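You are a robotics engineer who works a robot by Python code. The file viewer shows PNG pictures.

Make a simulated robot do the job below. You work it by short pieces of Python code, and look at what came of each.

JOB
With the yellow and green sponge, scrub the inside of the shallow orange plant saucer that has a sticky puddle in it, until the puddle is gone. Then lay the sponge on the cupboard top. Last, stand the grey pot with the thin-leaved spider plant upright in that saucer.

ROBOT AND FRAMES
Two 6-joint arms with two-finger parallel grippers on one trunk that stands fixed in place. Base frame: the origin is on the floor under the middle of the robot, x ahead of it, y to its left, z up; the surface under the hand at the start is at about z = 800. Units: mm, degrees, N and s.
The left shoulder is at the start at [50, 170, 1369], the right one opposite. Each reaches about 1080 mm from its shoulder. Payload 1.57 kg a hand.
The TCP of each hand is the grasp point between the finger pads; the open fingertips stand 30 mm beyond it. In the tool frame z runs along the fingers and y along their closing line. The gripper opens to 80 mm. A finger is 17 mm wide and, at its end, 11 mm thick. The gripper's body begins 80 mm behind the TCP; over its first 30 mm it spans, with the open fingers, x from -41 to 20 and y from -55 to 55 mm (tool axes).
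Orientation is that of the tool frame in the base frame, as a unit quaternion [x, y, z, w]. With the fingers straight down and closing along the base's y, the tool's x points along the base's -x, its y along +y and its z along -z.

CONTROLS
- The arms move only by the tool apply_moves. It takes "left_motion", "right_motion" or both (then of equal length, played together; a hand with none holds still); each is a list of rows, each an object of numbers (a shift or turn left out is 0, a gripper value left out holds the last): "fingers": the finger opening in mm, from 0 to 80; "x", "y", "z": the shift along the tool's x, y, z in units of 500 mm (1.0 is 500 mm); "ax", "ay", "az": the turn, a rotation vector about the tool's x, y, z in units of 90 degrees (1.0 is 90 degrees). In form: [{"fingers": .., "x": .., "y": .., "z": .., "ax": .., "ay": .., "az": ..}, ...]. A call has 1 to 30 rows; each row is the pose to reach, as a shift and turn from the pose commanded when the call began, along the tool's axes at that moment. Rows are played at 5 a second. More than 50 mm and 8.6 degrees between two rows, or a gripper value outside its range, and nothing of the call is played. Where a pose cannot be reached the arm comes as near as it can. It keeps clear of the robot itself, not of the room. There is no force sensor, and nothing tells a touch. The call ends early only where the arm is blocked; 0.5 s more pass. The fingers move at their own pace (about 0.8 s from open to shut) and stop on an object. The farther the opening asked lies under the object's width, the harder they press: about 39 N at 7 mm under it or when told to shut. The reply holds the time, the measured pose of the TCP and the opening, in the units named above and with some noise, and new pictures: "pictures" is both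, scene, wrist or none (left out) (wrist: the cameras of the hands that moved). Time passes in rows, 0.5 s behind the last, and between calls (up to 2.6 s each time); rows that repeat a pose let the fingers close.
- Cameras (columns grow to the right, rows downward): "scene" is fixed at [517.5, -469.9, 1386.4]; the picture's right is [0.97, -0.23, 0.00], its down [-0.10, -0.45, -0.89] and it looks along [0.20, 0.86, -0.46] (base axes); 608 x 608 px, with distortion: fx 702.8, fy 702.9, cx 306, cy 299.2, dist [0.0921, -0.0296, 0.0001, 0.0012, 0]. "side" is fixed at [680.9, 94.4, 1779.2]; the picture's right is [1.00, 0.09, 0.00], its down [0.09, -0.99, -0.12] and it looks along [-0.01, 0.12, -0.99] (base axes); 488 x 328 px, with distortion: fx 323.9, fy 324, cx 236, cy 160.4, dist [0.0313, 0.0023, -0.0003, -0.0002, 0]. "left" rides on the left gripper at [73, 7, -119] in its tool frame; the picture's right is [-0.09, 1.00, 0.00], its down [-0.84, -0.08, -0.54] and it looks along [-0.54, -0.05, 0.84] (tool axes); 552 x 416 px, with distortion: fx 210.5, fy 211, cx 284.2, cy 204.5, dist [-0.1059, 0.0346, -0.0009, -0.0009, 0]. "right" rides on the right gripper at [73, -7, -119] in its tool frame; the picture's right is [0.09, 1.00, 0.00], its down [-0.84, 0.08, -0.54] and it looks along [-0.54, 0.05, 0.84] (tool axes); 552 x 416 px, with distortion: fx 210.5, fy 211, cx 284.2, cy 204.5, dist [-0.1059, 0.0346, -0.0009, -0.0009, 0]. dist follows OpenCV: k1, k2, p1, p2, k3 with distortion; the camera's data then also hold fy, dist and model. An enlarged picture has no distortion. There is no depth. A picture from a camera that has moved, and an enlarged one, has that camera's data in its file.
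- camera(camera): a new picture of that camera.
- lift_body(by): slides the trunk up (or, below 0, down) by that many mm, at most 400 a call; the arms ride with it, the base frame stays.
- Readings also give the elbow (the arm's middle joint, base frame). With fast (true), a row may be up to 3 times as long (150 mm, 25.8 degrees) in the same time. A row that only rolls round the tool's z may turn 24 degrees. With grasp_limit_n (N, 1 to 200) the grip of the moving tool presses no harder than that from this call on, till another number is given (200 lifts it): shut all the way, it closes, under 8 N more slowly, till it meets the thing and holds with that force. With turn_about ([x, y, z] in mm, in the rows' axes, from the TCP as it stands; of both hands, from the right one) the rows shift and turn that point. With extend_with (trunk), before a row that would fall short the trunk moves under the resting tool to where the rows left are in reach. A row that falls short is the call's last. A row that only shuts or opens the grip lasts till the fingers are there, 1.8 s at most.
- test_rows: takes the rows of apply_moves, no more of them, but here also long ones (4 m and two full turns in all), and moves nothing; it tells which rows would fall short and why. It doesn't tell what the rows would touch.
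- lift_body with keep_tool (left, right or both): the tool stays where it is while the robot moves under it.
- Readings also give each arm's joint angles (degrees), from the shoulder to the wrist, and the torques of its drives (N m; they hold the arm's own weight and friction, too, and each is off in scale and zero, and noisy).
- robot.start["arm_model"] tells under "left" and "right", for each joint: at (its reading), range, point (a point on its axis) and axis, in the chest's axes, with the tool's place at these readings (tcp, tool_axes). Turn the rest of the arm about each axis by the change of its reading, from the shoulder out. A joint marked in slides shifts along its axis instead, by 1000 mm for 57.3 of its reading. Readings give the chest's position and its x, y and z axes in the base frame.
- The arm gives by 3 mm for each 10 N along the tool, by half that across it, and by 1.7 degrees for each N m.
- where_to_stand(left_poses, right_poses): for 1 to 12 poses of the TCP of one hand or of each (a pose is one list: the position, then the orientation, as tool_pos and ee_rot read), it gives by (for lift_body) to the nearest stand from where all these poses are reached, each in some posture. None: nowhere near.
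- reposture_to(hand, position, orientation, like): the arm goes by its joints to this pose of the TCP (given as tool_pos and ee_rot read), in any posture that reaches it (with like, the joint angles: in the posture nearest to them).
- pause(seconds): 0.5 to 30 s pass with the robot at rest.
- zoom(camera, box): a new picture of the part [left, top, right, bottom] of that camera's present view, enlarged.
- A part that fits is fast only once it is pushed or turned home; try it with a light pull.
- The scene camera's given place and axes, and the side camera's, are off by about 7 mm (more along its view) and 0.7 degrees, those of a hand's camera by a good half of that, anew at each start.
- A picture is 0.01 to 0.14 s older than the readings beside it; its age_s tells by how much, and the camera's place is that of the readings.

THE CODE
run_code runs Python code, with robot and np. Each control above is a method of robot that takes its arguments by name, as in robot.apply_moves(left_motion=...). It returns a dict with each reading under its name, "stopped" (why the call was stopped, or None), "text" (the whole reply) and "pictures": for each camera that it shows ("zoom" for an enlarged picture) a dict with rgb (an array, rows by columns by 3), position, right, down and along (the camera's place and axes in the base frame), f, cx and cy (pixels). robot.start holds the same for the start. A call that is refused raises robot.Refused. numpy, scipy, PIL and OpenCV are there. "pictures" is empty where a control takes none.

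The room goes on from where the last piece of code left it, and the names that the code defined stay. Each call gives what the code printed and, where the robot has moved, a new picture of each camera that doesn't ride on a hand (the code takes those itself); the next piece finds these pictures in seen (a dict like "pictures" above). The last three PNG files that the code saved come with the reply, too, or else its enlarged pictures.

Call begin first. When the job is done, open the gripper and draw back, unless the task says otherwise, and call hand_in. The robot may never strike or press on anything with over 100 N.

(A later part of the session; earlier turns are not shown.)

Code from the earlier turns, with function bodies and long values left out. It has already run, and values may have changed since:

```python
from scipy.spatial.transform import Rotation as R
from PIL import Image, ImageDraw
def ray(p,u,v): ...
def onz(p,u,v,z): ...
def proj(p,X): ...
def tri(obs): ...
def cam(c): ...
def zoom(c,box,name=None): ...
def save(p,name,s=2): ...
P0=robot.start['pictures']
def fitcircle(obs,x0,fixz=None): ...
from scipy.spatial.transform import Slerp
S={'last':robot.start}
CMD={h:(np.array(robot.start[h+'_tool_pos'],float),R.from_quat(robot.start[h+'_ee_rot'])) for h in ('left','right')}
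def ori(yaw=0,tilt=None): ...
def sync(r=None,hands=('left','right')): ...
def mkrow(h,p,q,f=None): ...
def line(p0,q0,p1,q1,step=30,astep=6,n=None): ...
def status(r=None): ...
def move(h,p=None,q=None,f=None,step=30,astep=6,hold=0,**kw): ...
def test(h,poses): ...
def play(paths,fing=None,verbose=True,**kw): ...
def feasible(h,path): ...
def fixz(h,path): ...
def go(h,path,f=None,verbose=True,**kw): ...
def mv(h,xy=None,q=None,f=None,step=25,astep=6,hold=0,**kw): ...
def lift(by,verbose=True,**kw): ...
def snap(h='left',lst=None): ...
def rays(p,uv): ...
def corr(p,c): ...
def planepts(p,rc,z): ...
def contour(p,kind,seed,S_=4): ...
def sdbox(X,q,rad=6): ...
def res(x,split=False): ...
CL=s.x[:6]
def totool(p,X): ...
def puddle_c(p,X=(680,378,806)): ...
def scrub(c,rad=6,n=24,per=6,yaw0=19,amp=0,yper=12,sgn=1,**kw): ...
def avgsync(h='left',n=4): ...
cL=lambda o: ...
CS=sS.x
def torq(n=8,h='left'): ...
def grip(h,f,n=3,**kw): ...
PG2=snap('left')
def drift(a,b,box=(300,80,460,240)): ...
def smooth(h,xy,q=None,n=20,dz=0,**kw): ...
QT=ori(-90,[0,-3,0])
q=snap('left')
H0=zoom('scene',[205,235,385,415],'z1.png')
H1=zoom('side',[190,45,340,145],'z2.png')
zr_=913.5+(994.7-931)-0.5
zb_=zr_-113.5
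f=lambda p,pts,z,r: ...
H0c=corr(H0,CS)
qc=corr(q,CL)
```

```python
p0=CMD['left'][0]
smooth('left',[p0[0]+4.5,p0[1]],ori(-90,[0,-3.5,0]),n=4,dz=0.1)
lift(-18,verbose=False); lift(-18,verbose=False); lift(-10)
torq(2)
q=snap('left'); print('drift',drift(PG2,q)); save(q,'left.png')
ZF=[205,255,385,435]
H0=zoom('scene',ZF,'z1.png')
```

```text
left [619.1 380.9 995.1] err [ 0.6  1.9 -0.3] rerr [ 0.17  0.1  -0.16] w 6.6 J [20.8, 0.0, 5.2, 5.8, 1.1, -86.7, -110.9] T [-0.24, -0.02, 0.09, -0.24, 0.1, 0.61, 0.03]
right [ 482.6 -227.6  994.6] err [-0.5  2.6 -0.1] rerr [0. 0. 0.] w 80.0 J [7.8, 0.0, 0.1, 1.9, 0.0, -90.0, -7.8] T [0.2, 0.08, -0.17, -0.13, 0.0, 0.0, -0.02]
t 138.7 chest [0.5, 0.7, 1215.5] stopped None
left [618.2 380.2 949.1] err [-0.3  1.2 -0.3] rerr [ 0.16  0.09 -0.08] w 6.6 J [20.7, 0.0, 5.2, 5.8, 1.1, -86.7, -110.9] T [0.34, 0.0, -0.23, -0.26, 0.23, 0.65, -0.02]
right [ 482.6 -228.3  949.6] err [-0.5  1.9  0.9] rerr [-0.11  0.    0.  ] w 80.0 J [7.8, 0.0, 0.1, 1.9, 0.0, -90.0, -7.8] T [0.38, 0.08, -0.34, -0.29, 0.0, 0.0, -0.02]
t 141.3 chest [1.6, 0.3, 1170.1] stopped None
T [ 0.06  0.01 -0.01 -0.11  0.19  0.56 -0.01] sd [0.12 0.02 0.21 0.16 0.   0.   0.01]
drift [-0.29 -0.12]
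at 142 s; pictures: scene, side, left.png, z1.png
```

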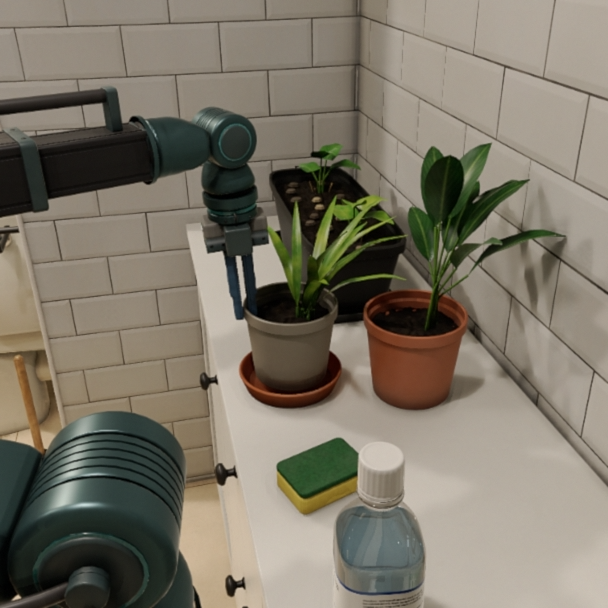

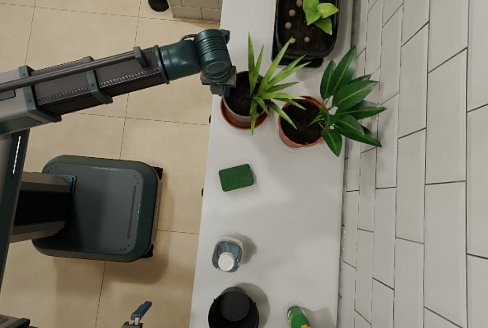

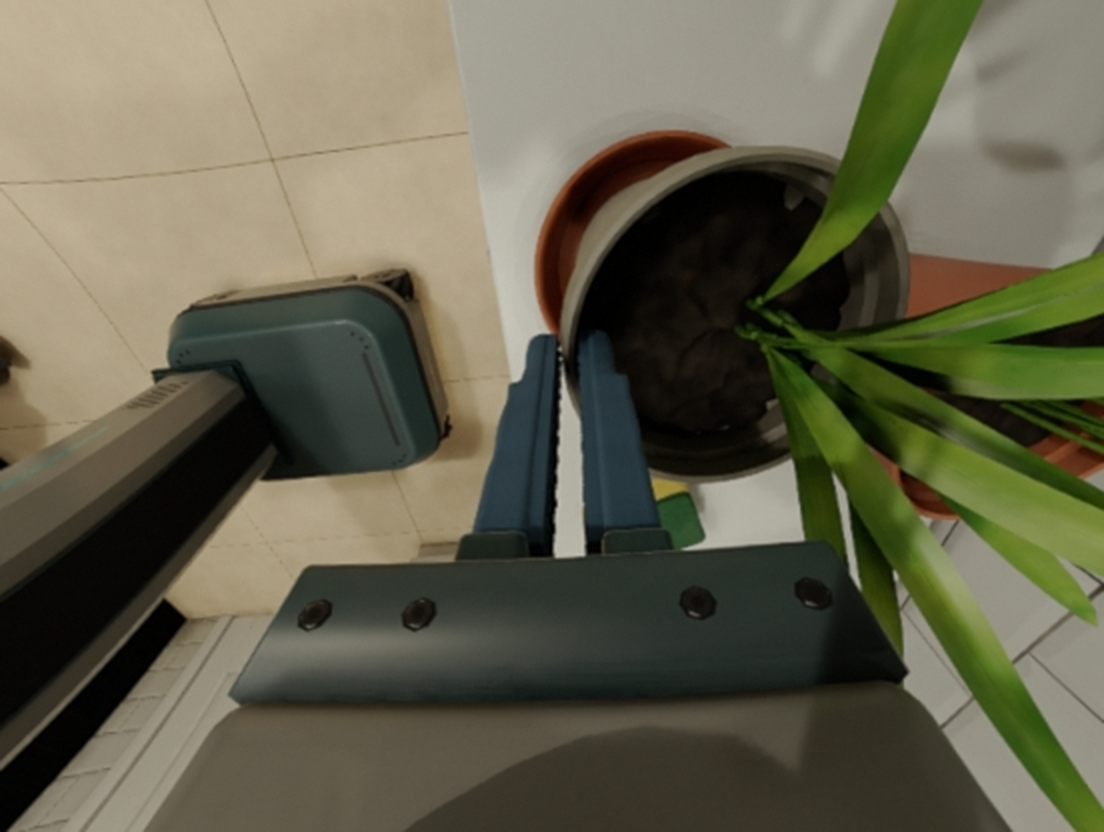

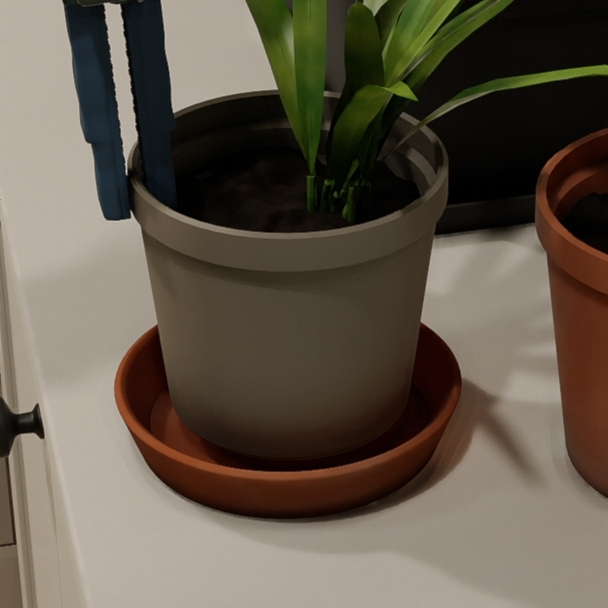

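```python
for i,d in enumerate((-4,-3,-2,-2,-2,-2)):
    lift(d,verbose=False); T=torq(2)
    q=snap('left'); print(S['last']['left_tool_pos'],'drift',drift(PG2,q))
    if T[5]<0.2: break
status()
H0=zoom('scene',ZF,'z1.png')
```

```text
T [ 0.03 -0.03 -0.33 -0.38  0.18  0.56 -0.01] sd [0.08 0.02 0.01 0.03 0.01 0.   0.01]
[619.4, 381.3, 944.2] drift [-0.31 -0.05]
T [ 0.    0.01  0.03 -0.26  0.19  0.56 -0.01] sd [0.   0.01 0.11 0.12 0.   0.   0.01]
[618.5, 380.3, 941.9] drift [-0.35 -0.07]
T [-0.01 -0.02 -0.22 -0.29  0.19  0.56 -0.01] sd [0.02 0.   0.01 0.09 0.01 0.   0.01]
[618.9, 380.5, 941.1] drift [-0.31 -0.06]
T [ 0.23 -0.01 -0.26 -0.21  0.04  0.38  0.02] sd [0.06 0.03 0.03 0.02 0.01 0.02 0.  ]
[618.6, 379.7, 938.0] drift [0.01 0.24]
T [-1.22 -0.01 -0.04 -0.12  0.45  0.1  -0.01] sd [0.05 0.01 0.15 0.08 0.01 0.01 0.01]
[617.9, 382.0, 938.0] drift [0.33 0.38]
left [617.9 382.  938. ] err [-0.6  3.   1.6] rerr [-0.08 -0.47 -0.  ] w 6.5 J [20.9, 0.0, 5.2, 5.7, 1.4, -86.2, -111.0] T [-1.27, -0.02, 0.1, -0.04, 0.45, 0.09, -0.01]
right [ 481.4 -229.   936.8] err [-1.7  1.2  1.1] rerr [0. 0. 0.] w 80.0 J [7.8, 0.0, 0.2, 1.9, 0.0, -90.1, -7.8] T [0.28, 0.09, -0.32, 0.18, 0.0, -0.01, -0.02]
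t 151.1 chest [0.1, 0.3, 1157.9] stopped None
at 151 s; pictures: scene, side, z1.png
```

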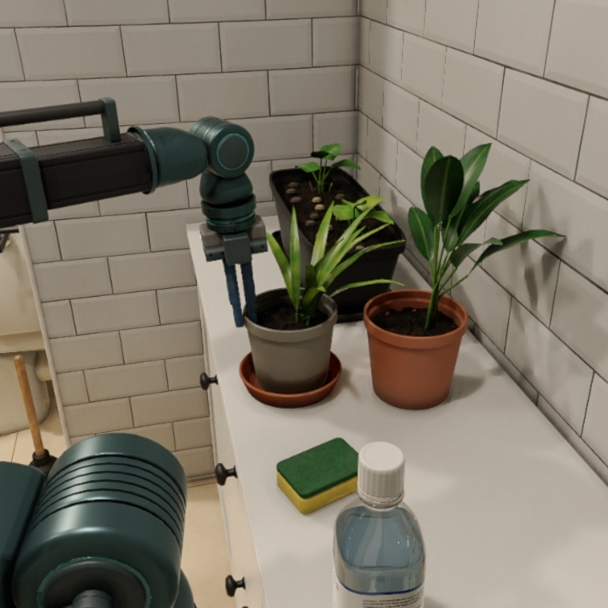

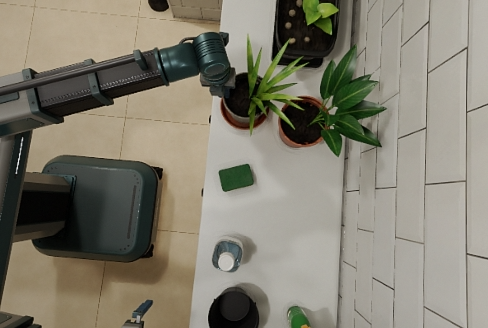

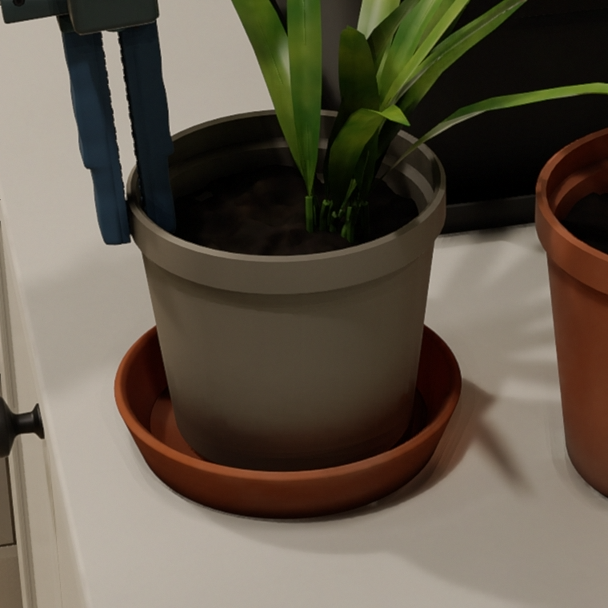

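```python
grip('left',12,3); grip('left',26,4)
H0=zoom('scene',ZF,'z1.png')
lift(45)
H0=zoom('scene',ZF,'z2.png')
```

```text
left [619.8 380.  935.9] err [ 1.3  1.  -0.5] rerr [ 0.24 -0.15  0.09] w 11.9 J [20.7, 0.0, 5.2, 5.8, 1.1, -86.5, -110.7] T [0.1, -0.01, -2.26, -2.23, -0.05, -0.39, -0.03]
right [ 483.7 -229.5  935.9] err [0.6 0.7 0.2] rerr [0. 0. 0.] w 80.0 J [7.7, 0.0, 0.2, 1.9, 0.0, -90.1, -7.8] T [0.1, 0.09, 0.11, -0.13, 0.0, 0.0, -0.02]
t 152.5 chest [0.9, 0.5, 1157.3] stopped None
left [619.4 379.9 936. ] err [ 0.9  0.9 -0.4] rerr [0.24 0.01 0.09] w 25.9 J [20.7, 0.0, 5.2, 5.8, 1.1, -86.6, -110.7] T [-0.06, 0.05, 0.21, 0.04, 0.0, 0.08, -0.02]
right [ 483.4 -229.7  936. ] err [0.3 0.5 0.3] rerr [0. 0. 0.] w 80.0 J [7.8, 0.0, 0.2, 1.9, 0.0, -90.1, -7.8] T [0.1, 0.08, 0.02, 0.15, 0.0, -0.01, -0.02]
t 153.9 chest [0.7, 0.5, 1157.3] stopped None
left [619.4 380.5 982.1] err [0.9 1.5 0.7] rerr [0.24 0.01 0.09] w 25.9 J [20.7, 0.0, 5.2, 5.8, 1.1, -86.6, -110.8] T [-0.03, 0.02, -0.19, 0.1, 0.02, 0.06, -0.01]
right [ 482.8 -228.8  980.6] err [-0.3  1.4 -0.1] rerr [0. 0. 0.] w 80.0 J [7.8, 0.0, 0.2, 1.9, 0.0, -90.1, -7.8] T [0.29, 0.09, -0.01, -0.48, 0.0, -0.01, -0.02]
t 155.1 chest [1.6, -0.8, 1200.1] stopped None
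at 155 s; pictures: scene, side, z1.png, z2.png
```

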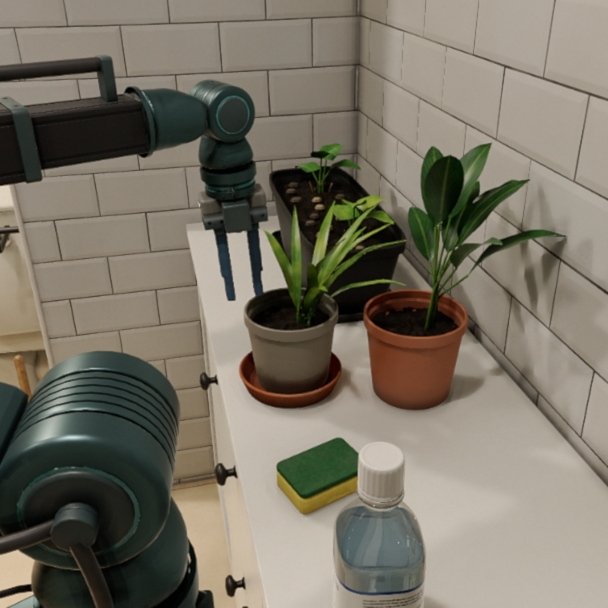

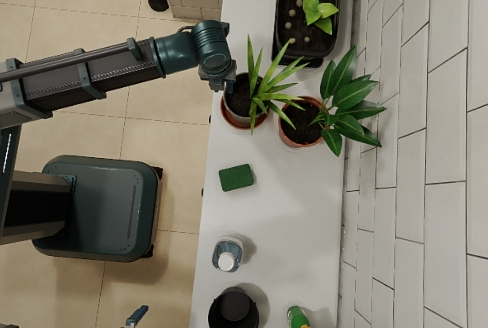

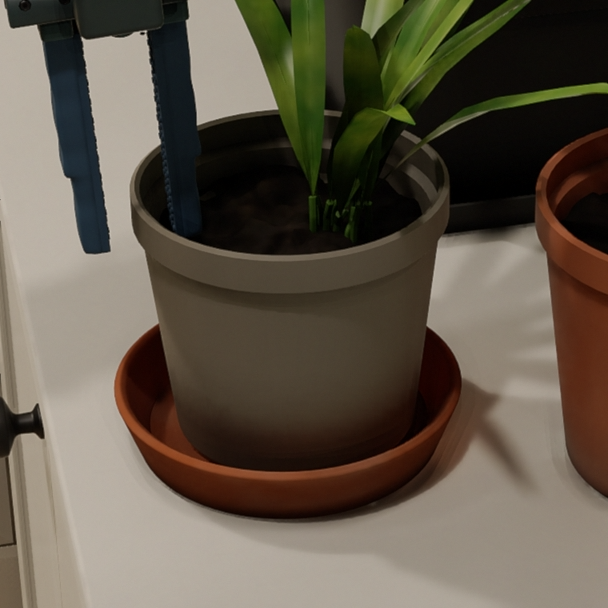

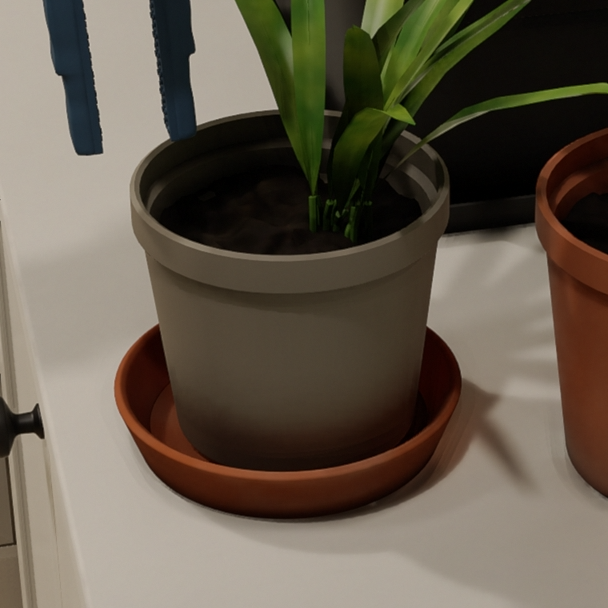

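```python
mv('left',[545,330],ori(-90),verbose=False)
lift(120,verbose=False)
mv('left',[540,300],ori(0),f=80,hold=2)
S['last']=robot.pause(seconds=3)
F=zoom('scene',ZF,'z1.png'); Fc=corr(F,CS)
print('saucer',f(Fc,[(114,392),(462,384),(290,480),(150,448),(430,441)],828,73))
print('rim',f(Fc,[(130,187),(451,184),(290,262),(270,111),(180,243),(400,238)],921.5,66))
q=snap('left'); save(q,'left.png')
a=cam('scene')['rgb']; b=P0['scene']['rgb']
Image.fromarray(np.hstack([b,a])).save('cmp.png')
```

```text
left [ 537.8  301.6 1100.1] err [-2.2  1.6 -1.3] rerr [-0.23 -0.11  0.23] w 80.1 J [15.1, 0.0, 2.7, 3.3, 0.2, -89.9, -14.9] T [0.01, 0.02, -0.2, 0.01, 0.04, 0.0, -0.05]
right [ 481.7 -229.  1099.7] err [-1.4  1.2 -1. ] rerr [0. 0. 0.] w 80.0 J [7.8, 0.0, 0.2, 1.9, 0.0, -90.1, -7.8] T [0.21, 0.09, -0.37, -0.09, 0.0, 0.0, -0.02]
t 162.5 chest [1.2, 1.2, 1321.5] stopped None
saucer [679.14 370.67  73.5 ]
rim [682.19 372.22  64.39]
at 166 s; pictures: scene, side, z1.png, left.png, cmp.png
```

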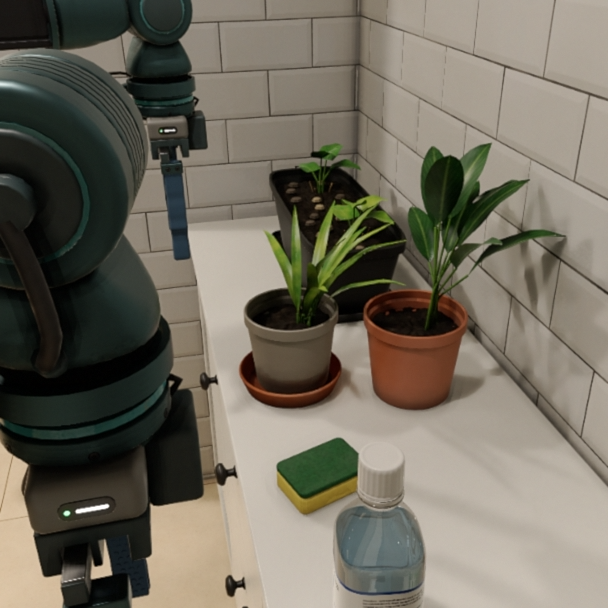

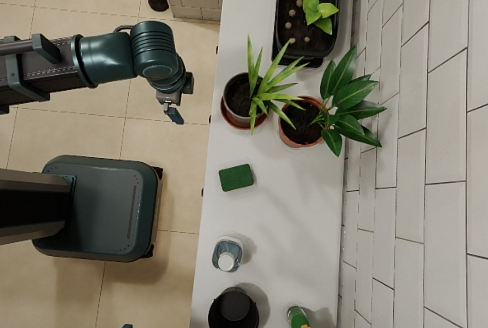

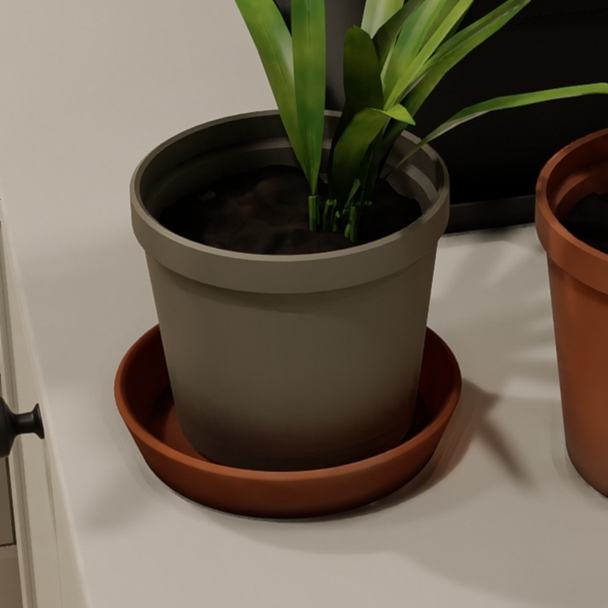

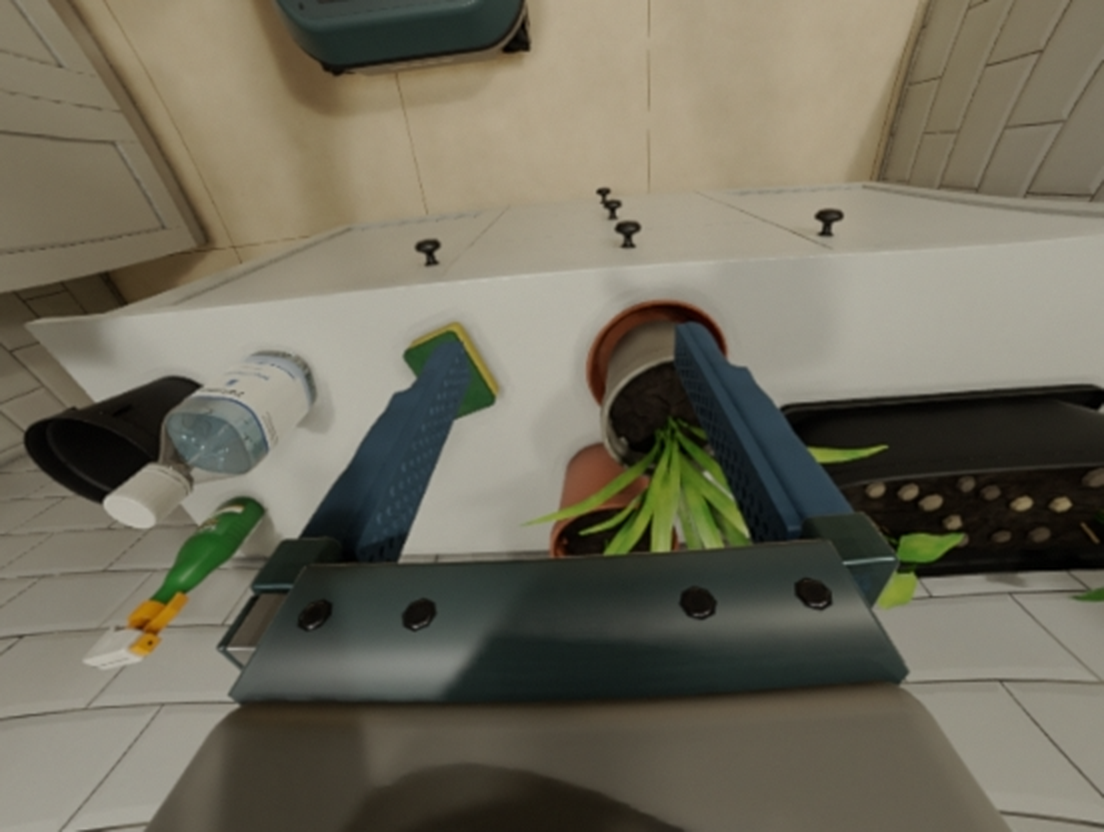

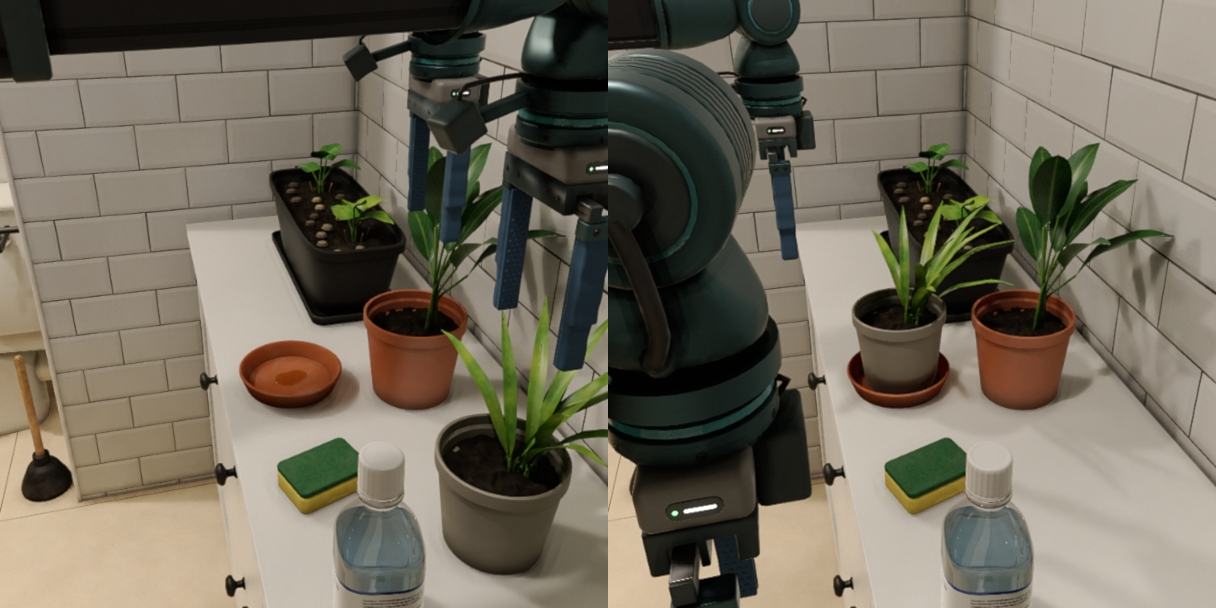

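Request:
hand_in()

```text
Handed in.
```

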